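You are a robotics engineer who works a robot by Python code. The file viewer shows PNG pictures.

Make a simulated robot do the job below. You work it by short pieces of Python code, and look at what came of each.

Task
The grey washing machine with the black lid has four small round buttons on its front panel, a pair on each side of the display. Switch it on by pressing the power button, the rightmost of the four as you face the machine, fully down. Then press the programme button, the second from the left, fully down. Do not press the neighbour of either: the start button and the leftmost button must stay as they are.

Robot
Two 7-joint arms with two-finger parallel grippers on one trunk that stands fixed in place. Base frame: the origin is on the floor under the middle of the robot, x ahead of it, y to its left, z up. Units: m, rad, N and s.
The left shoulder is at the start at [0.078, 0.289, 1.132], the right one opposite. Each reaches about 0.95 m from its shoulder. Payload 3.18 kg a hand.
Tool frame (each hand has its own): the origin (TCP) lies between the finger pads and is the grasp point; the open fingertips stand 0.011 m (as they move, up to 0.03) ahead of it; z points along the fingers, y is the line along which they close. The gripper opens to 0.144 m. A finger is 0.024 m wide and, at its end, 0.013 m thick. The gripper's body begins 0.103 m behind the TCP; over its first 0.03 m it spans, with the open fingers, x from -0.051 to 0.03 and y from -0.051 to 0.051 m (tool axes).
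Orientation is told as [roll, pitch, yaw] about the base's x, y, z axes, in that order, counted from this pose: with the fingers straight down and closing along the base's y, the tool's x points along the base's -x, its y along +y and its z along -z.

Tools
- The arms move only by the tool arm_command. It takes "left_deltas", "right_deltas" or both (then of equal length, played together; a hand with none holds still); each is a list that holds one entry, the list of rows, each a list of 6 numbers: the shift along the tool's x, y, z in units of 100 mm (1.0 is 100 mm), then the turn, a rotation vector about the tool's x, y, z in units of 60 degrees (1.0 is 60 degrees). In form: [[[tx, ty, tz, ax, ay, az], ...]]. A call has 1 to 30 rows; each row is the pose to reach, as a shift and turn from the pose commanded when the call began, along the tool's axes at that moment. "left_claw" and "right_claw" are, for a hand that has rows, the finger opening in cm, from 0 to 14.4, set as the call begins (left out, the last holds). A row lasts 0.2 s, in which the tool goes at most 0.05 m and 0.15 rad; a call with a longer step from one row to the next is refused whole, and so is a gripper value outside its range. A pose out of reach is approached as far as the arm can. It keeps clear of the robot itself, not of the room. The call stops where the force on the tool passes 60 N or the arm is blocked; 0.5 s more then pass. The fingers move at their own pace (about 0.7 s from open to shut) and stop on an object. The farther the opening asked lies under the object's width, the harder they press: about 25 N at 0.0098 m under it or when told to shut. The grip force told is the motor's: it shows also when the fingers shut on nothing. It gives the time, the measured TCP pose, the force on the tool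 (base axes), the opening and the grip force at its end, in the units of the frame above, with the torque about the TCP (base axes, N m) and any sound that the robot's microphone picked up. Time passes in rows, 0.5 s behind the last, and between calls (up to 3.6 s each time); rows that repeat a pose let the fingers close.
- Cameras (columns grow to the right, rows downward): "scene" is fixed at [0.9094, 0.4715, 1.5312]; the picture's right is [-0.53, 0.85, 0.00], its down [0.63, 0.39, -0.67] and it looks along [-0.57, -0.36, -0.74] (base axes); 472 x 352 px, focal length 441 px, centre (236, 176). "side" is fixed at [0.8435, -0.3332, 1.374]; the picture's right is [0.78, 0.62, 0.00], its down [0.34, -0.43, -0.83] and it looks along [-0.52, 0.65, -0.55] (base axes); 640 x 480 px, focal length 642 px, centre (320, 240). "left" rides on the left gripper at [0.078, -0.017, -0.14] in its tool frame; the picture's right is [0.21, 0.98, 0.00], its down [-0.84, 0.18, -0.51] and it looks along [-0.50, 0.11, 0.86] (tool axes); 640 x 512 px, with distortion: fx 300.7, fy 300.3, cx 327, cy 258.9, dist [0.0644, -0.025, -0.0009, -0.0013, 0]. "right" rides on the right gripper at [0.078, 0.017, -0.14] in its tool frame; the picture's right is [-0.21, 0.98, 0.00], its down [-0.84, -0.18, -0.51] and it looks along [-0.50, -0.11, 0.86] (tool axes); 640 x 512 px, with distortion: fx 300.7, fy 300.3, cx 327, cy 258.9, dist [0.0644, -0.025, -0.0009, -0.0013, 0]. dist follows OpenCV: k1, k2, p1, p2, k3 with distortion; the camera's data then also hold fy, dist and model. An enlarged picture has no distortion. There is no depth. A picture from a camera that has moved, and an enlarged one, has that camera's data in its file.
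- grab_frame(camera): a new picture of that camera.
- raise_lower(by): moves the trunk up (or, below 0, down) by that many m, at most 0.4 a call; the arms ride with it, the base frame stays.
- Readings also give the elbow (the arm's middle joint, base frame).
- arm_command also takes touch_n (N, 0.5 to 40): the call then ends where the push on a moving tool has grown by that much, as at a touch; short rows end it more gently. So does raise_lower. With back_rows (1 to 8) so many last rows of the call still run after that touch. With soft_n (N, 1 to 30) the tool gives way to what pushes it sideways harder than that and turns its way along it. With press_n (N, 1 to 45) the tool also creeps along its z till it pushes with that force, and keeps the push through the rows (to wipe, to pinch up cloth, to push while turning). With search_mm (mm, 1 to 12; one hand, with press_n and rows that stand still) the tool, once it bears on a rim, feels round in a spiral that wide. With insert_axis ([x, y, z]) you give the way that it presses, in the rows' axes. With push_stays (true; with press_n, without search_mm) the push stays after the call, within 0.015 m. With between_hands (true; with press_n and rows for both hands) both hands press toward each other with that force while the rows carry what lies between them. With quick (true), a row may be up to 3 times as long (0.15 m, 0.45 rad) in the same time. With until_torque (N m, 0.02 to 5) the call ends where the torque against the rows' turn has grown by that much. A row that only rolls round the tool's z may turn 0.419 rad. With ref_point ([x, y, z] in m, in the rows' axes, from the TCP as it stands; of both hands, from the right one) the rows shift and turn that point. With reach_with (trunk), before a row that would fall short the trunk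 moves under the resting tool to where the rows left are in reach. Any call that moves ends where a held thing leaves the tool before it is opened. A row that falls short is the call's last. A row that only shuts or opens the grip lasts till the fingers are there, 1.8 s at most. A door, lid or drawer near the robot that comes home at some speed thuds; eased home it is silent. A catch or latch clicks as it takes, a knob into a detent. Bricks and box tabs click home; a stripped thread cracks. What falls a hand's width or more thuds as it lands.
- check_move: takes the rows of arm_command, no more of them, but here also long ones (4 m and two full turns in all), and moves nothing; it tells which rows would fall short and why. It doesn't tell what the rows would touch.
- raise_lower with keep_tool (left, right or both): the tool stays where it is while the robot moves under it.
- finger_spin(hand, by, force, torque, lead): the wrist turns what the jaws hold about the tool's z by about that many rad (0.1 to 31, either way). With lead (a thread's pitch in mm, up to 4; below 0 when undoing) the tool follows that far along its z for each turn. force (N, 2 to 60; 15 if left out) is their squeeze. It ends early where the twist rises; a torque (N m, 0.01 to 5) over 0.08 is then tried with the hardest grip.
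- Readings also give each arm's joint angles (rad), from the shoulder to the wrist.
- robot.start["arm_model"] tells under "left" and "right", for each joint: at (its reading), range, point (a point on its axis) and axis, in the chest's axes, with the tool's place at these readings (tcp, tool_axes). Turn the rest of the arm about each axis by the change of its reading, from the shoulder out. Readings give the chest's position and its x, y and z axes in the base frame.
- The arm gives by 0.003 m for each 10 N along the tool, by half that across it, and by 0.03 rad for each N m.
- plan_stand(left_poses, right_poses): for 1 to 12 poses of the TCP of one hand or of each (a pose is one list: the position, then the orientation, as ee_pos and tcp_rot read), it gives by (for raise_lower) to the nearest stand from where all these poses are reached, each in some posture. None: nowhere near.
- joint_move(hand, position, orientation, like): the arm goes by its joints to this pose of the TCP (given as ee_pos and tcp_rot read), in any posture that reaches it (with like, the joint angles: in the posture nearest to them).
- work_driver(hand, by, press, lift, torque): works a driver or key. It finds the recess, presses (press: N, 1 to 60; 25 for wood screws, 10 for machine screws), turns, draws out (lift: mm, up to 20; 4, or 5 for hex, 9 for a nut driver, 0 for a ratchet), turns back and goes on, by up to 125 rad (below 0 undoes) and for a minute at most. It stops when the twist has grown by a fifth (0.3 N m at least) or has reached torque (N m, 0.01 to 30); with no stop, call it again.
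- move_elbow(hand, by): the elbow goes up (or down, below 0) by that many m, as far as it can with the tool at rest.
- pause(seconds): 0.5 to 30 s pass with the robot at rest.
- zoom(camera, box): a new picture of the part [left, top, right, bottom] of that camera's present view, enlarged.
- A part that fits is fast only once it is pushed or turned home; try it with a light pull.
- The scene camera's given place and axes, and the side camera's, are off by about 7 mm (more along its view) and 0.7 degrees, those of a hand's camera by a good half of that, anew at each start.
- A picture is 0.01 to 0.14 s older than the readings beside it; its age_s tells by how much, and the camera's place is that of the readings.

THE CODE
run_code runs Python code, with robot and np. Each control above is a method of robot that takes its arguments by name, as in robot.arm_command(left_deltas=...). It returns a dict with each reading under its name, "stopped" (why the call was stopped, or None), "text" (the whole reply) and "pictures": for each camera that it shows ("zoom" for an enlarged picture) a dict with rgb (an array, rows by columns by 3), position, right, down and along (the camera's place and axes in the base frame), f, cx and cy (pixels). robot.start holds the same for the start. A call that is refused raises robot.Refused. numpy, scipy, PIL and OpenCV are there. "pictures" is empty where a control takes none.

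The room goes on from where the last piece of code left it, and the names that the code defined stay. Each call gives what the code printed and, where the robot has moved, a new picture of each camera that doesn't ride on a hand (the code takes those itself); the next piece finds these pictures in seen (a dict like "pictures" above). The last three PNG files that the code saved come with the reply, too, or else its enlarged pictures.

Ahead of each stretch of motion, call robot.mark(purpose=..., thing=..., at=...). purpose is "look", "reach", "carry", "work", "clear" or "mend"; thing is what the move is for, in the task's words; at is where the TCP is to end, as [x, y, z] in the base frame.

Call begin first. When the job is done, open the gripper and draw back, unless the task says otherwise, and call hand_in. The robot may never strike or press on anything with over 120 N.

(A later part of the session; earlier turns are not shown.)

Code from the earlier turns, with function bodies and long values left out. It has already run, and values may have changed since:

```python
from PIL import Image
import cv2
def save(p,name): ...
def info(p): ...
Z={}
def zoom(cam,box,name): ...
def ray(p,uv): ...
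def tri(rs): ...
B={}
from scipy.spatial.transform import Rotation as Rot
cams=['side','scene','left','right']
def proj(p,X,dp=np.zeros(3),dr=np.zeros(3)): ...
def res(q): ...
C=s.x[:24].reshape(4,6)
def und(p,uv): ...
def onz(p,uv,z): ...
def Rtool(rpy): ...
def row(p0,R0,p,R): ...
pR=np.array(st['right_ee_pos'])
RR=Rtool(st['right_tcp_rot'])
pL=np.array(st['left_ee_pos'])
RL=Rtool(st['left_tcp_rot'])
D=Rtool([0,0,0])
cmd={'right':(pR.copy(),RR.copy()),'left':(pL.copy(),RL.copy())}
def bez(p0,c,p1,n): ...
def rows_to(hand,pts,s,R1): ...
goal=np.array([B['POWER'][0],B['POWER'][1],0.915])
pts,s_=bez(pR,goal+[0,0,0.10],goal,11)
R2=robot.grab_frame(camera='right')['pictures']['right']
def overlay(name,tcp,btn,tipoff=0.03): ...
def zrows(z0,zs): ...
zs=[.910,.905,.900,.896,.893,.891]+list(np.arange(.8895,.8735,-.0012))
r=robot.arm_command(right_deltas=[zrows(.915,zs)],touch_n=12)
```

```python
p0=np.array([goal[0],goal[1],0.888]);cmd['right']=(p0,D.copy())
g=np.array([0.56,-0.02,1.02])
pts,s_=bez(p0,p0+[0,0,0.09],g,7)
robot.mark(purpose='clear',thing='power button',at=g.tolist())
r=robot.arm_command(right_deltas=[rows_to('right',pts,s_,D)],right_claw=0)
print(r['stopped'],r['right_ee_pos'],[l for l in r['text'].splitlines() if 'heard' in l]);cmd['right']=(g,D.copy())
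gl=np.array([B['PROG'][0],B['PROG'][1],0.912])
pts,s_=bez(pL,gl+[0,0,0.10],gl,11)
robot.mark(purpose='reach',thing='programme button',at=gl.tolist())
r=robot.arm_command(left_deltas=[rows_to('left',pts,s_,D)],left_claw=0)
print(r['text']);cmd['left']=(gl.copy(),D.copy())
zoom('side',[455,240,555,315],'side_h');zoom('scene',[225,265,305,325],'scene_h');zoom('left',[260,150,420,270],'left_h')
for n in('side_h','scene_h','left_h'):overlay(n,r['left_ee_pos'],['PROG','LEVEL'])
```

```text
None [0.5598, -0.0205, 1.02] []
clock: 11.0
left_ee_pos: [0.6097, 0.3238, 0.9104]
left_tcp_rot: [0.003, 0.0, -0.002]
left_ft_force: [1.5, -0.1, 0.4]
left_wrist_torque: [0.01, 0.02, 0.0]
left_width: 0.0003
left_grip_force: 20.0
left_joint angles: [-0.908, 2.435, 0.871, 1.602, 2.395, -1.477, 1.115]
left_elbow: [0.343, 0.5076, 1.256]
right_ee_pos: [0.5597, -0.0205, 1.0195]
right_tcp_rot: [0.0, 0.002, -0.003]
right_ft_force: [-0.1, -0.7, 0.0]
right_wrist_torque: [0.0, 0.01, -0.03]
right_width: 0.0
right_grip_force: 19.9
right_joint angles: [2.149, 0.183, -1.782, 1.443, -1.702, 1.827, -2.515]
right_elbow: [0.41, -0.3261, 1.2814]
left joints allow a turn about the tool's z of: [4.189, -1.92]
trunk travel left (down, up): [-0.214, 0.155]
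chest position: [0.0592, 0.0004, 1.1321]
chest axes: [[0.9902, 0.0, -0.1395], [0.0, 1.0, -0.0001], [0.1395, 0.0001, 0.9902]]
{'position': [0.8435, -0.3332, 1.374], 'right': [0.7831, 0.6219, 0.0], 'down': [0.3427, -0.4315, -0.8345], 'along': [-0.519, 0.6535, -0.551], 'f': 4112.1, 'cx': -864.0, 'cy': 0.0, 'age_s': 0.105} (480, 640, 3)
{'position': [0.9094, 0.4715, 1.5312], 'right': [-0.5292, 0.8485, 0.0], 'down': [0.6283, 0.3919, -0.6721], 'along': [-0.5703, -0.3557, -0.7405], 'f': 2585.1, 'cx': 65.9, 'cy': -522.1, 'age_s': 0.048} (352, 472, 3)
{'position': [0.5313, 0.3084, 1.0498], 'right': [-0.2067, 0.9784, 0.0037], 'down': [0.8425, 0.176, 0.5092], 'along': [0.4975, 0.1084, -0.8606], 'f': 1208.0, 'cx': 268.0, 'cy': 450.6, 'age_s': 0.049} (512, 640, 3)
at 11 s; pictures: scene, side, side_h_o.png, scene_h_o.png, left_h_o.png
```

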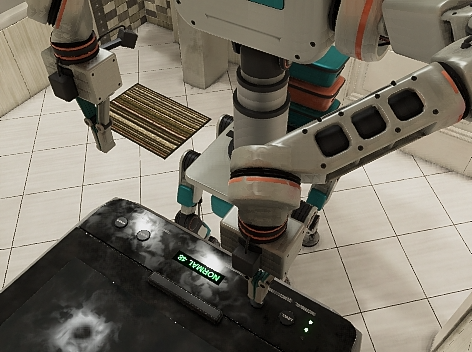

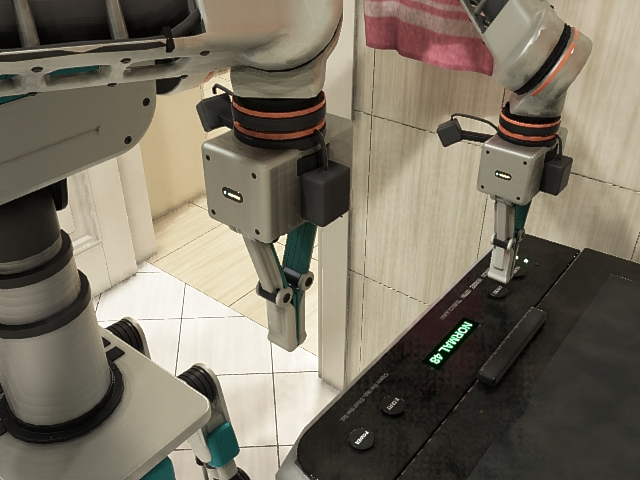

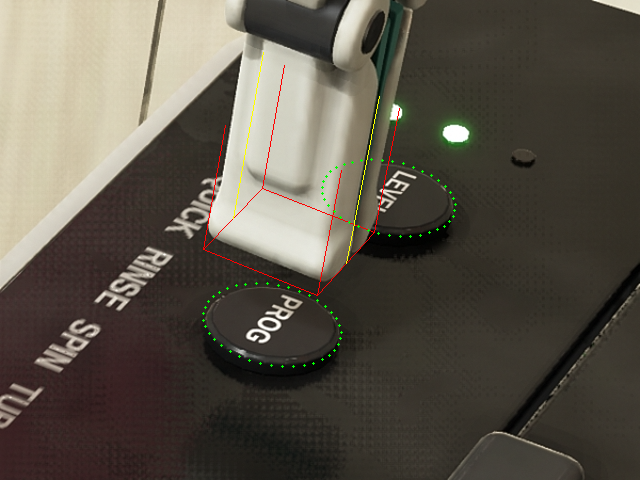

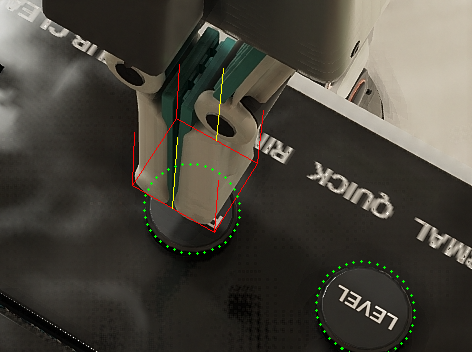

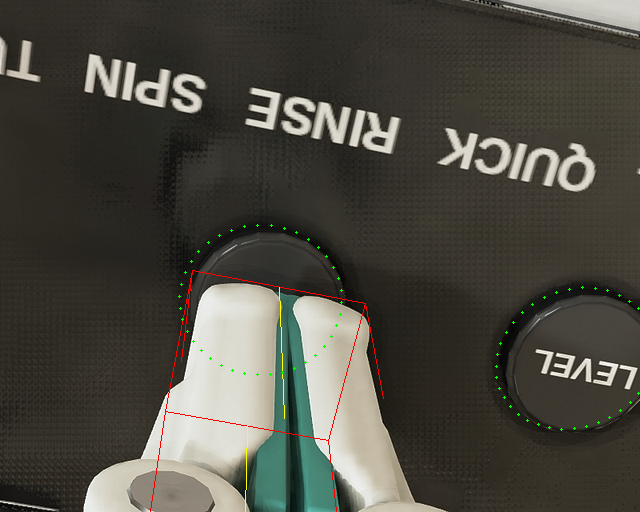

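```python
zs=[.907,.902,.897,.894,.892]+list(np.arange(.8905,.8735,-.0012))
robot.mark(purpose='work',thing='programme button',at=[gl[0],gl[1],0.886])
r=robot.arm_command(left_deltas=[zrows(.912,zs)],touch_n=12)
print(r['text'])
zoom('side',[455,240,555,315],'side_i');zoom('side',[400,230,560,390],'side_j')
```

```text
clock: 14.5
left_ee_pos: [0.6085, 0.325, 0.8892]
left_tcp_rot: [0.003, -0.001, -0.002]
left_ft_force: [-0.4, 0.1, 2.7]
left_wrist_torque: [-0.01, -0.08, 0.04]
left_width: 0.0003
left_grip_force: 17.9
left_joint angles: [-0.939, 2.438, 0.857, 1.609, 2.353, -1.422, 1.107]
left_elbow: [0.3453, 0.5057, 1.2523]
right_ee_pos: [0.5594, -0.0206, 1.0195]
right_tcp_rot: [0.0, 0.002, -0.003]
right_ft_force: [0.1, -0.2, 0.2]
right_wrist_torque: [-0.01, 0.0, -0.02]
right_width: 0.0
right_grip_force: 19.8
right_joint angles: [2.149, 0.183, -1.782, 1.443, -1.702, 1.829, -2.515]
right_elbow: [0.41, -0.3261, 1.2814]
left joints allow a turn about the tool's z of: [4.189, -1.92]
trunk travel left (down, up): [-0.212, 0.157]
chest position: [0.0589, 0.0002, 1.1319]
chest axes: [[0.9902, 0.0, -0.1397], [0.0, 1.0, 0.0001], [0.1397, -0.0001, 0.9902]]
heard: click
stopped in row 15 (left hand): the force on the tool changed by as much as was asked; the commanded pose now lies on the row's line, as far along as the tool got
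{'position': [0.8435, -0.3332, 1.374], 'right': [0.7831, 0.6219, 0.0], 'down': [0.3427, -0.4315, -0.8345], 'along': [-0.519, 0.6535, -0.551], 'f': 4112.1, 'cx': -864.0, 'cy': 0.0, 'age_s': 0.09} (480, 640, 3)
{'position': [0.8435, -0.3332, 1.374], 'right': [0.7831, 0.6219, 0.0], 'down': [0.3427, -0.4315, -0.8345], 'along': [-0.519, 0.6535, -0.551], 'f': 1927.5, 'cx': -160.0, 'cy': 30.0, 'age_s': 0.09} (480, 640, 3)
at 15 s; pictures: scene, side, side_i.png, side_j.png
```

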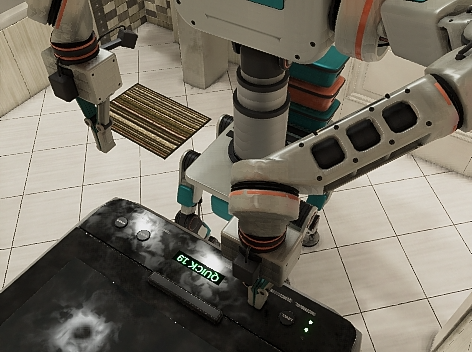

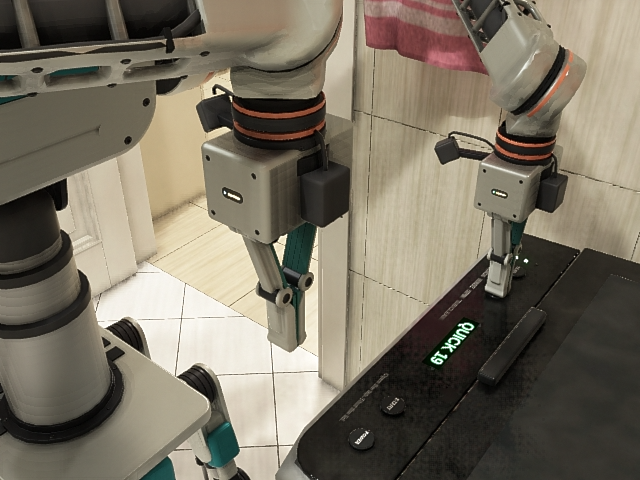

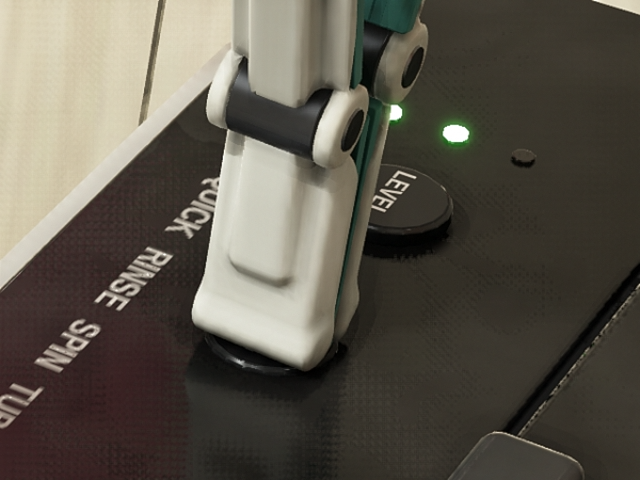

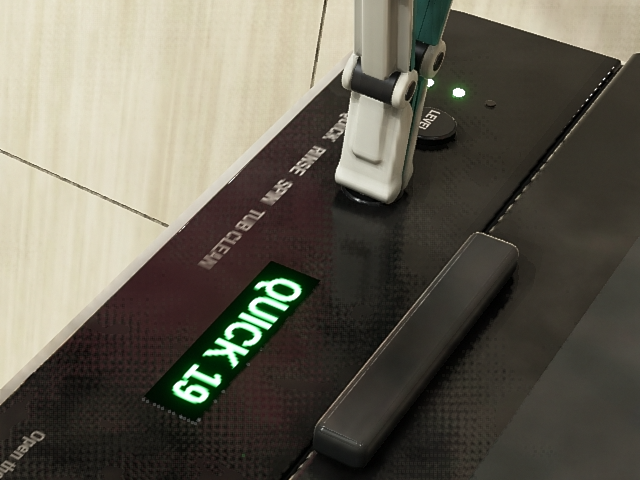

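```python
p0=np.array([gl[0],gl[1],0.888])
g1=p0+[0,0,0.05];g2=np.array([0.55,0.35,1.03])
robot.mark(purpose='clear',thing='programme button',at=g2.tolist())
r=robot.arm_command(left_deltas=[zrows(.888,[.896,.915,.938])])
print(r['stopped'],r['left_ee_pos'],[l for l in r['text'].splitlines() if 'heard' in l])
cmd['left']=(g1,D.copy())
pts,s_=bez(g1,g1+[0,0,0.05],g2,6)
r=robot.arm_command(left_deltas=[rows_to('left',pts,s_,D)],left_claw=14.4,right_deltas=[[[0]*6]*6],right_claw=14.4)
print(r['text'])
zoom('side',[300,220,640,480],'side_k');zoom('scene',[90,190,340,350],'scene_k')
```

```text
None [0.6084, 0.3271, 0.9379] []
clock: 17.5
left_ee_pos: [0.5472, 0.3543, 1.0297]
left_tcp_rot: [0.005, 0.0, -0.002]
left_ft_force: [0.1, 0.4, 0.1]
left_wrist_torque: [-0.05, 0.03, 0.01]
left_width: 0.1439
left_grip_force: 0.1
left_joint angles: [-0.576, 2.311, 0.819, 1.756, 2.613, -1.724, 1.204]
left_elbow: [0.2699, 0.541, 1.312]
right_ee_pos: [0.5589, -0.0226, 1.0207]
right_tcp_rot: [0.0, 0.002, -0.003]
right_ft_force: [0.2, 0.0, -0.4]
right_wrist_torque: [0.03, 0.0, 0.0]
right_width: 0.1438
right_grip_force: 0.1
right_joint angles: [2.154, 0.183, -1.78, 1.443, -1.702, 1.831, -2.517]
right_elbow: [0.4118, -0.325, 1.2757]
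left joints allow a turn about the tool's z of: [4.538, -2.094]
right joints allow a turn about the tool's z of: [5.934, -0.349]
trunk travel left (down, up): [-0.212, 0.157]
chest position: [0.0602, 0.0006, 1.1304]
chest axes: [[0.9897, 0.0, -0.1428], [0.0, 1.0, 0.0], [0.1428, 0.0, 0.9897]]
{'position': [0.8435, -0.3332, 1.374], 'right': [0.7831, 0.6219, 0.0], 'down': [0.3427, -0.4315, -0.8345], 'along': [-0.519, 0.6535, -0.551], 'f': 1186.2, 'cx': 49.2, 'cy': 36.9, 'age_s': 0.087} (480, 640, 3)
{'position': [0.9094, 0.4715, 1.5312], 'right': [-0.5292, 0.8485, 0.0], 'down': [0.6283, 0.3919, -0.6721], 'along': [-0.5703, -0.3557, -0.7405], 'f': 831.9, 'cx': 275.6, 'cy': 19.7, 'age_s': 0.097} (352, 472, 3)
at 18 s; pictures: scene, side, side_k.png, scene_k.png
```

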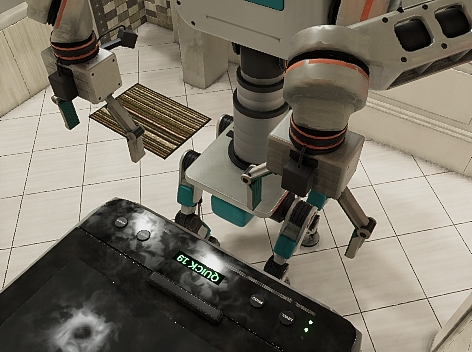

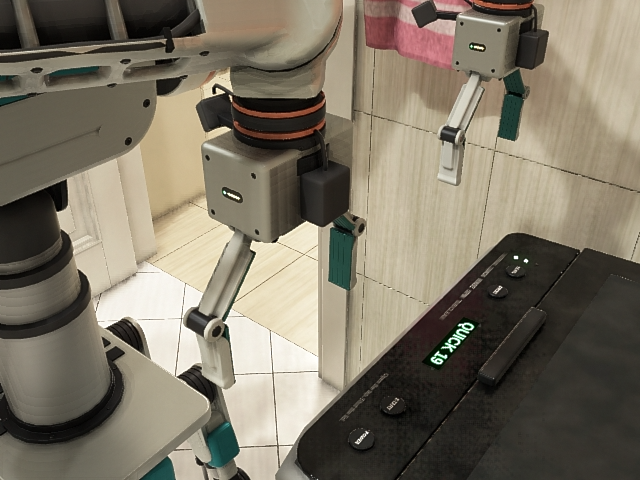

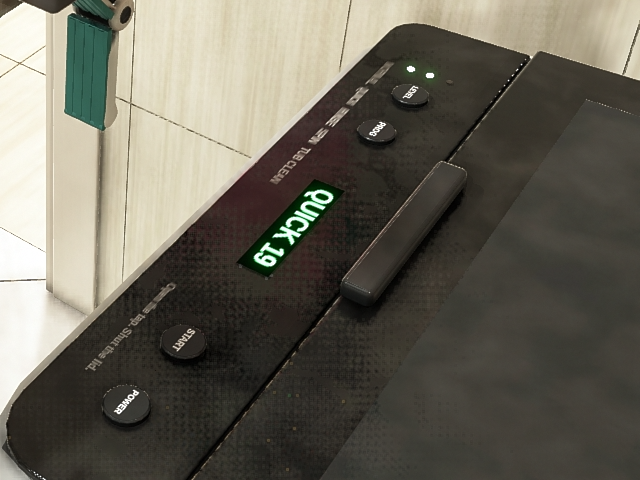

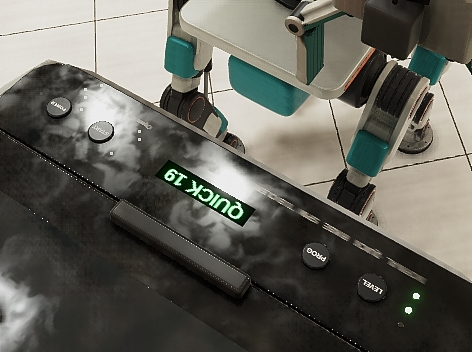

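Request:
hand_in()

```text
Handed in.
```

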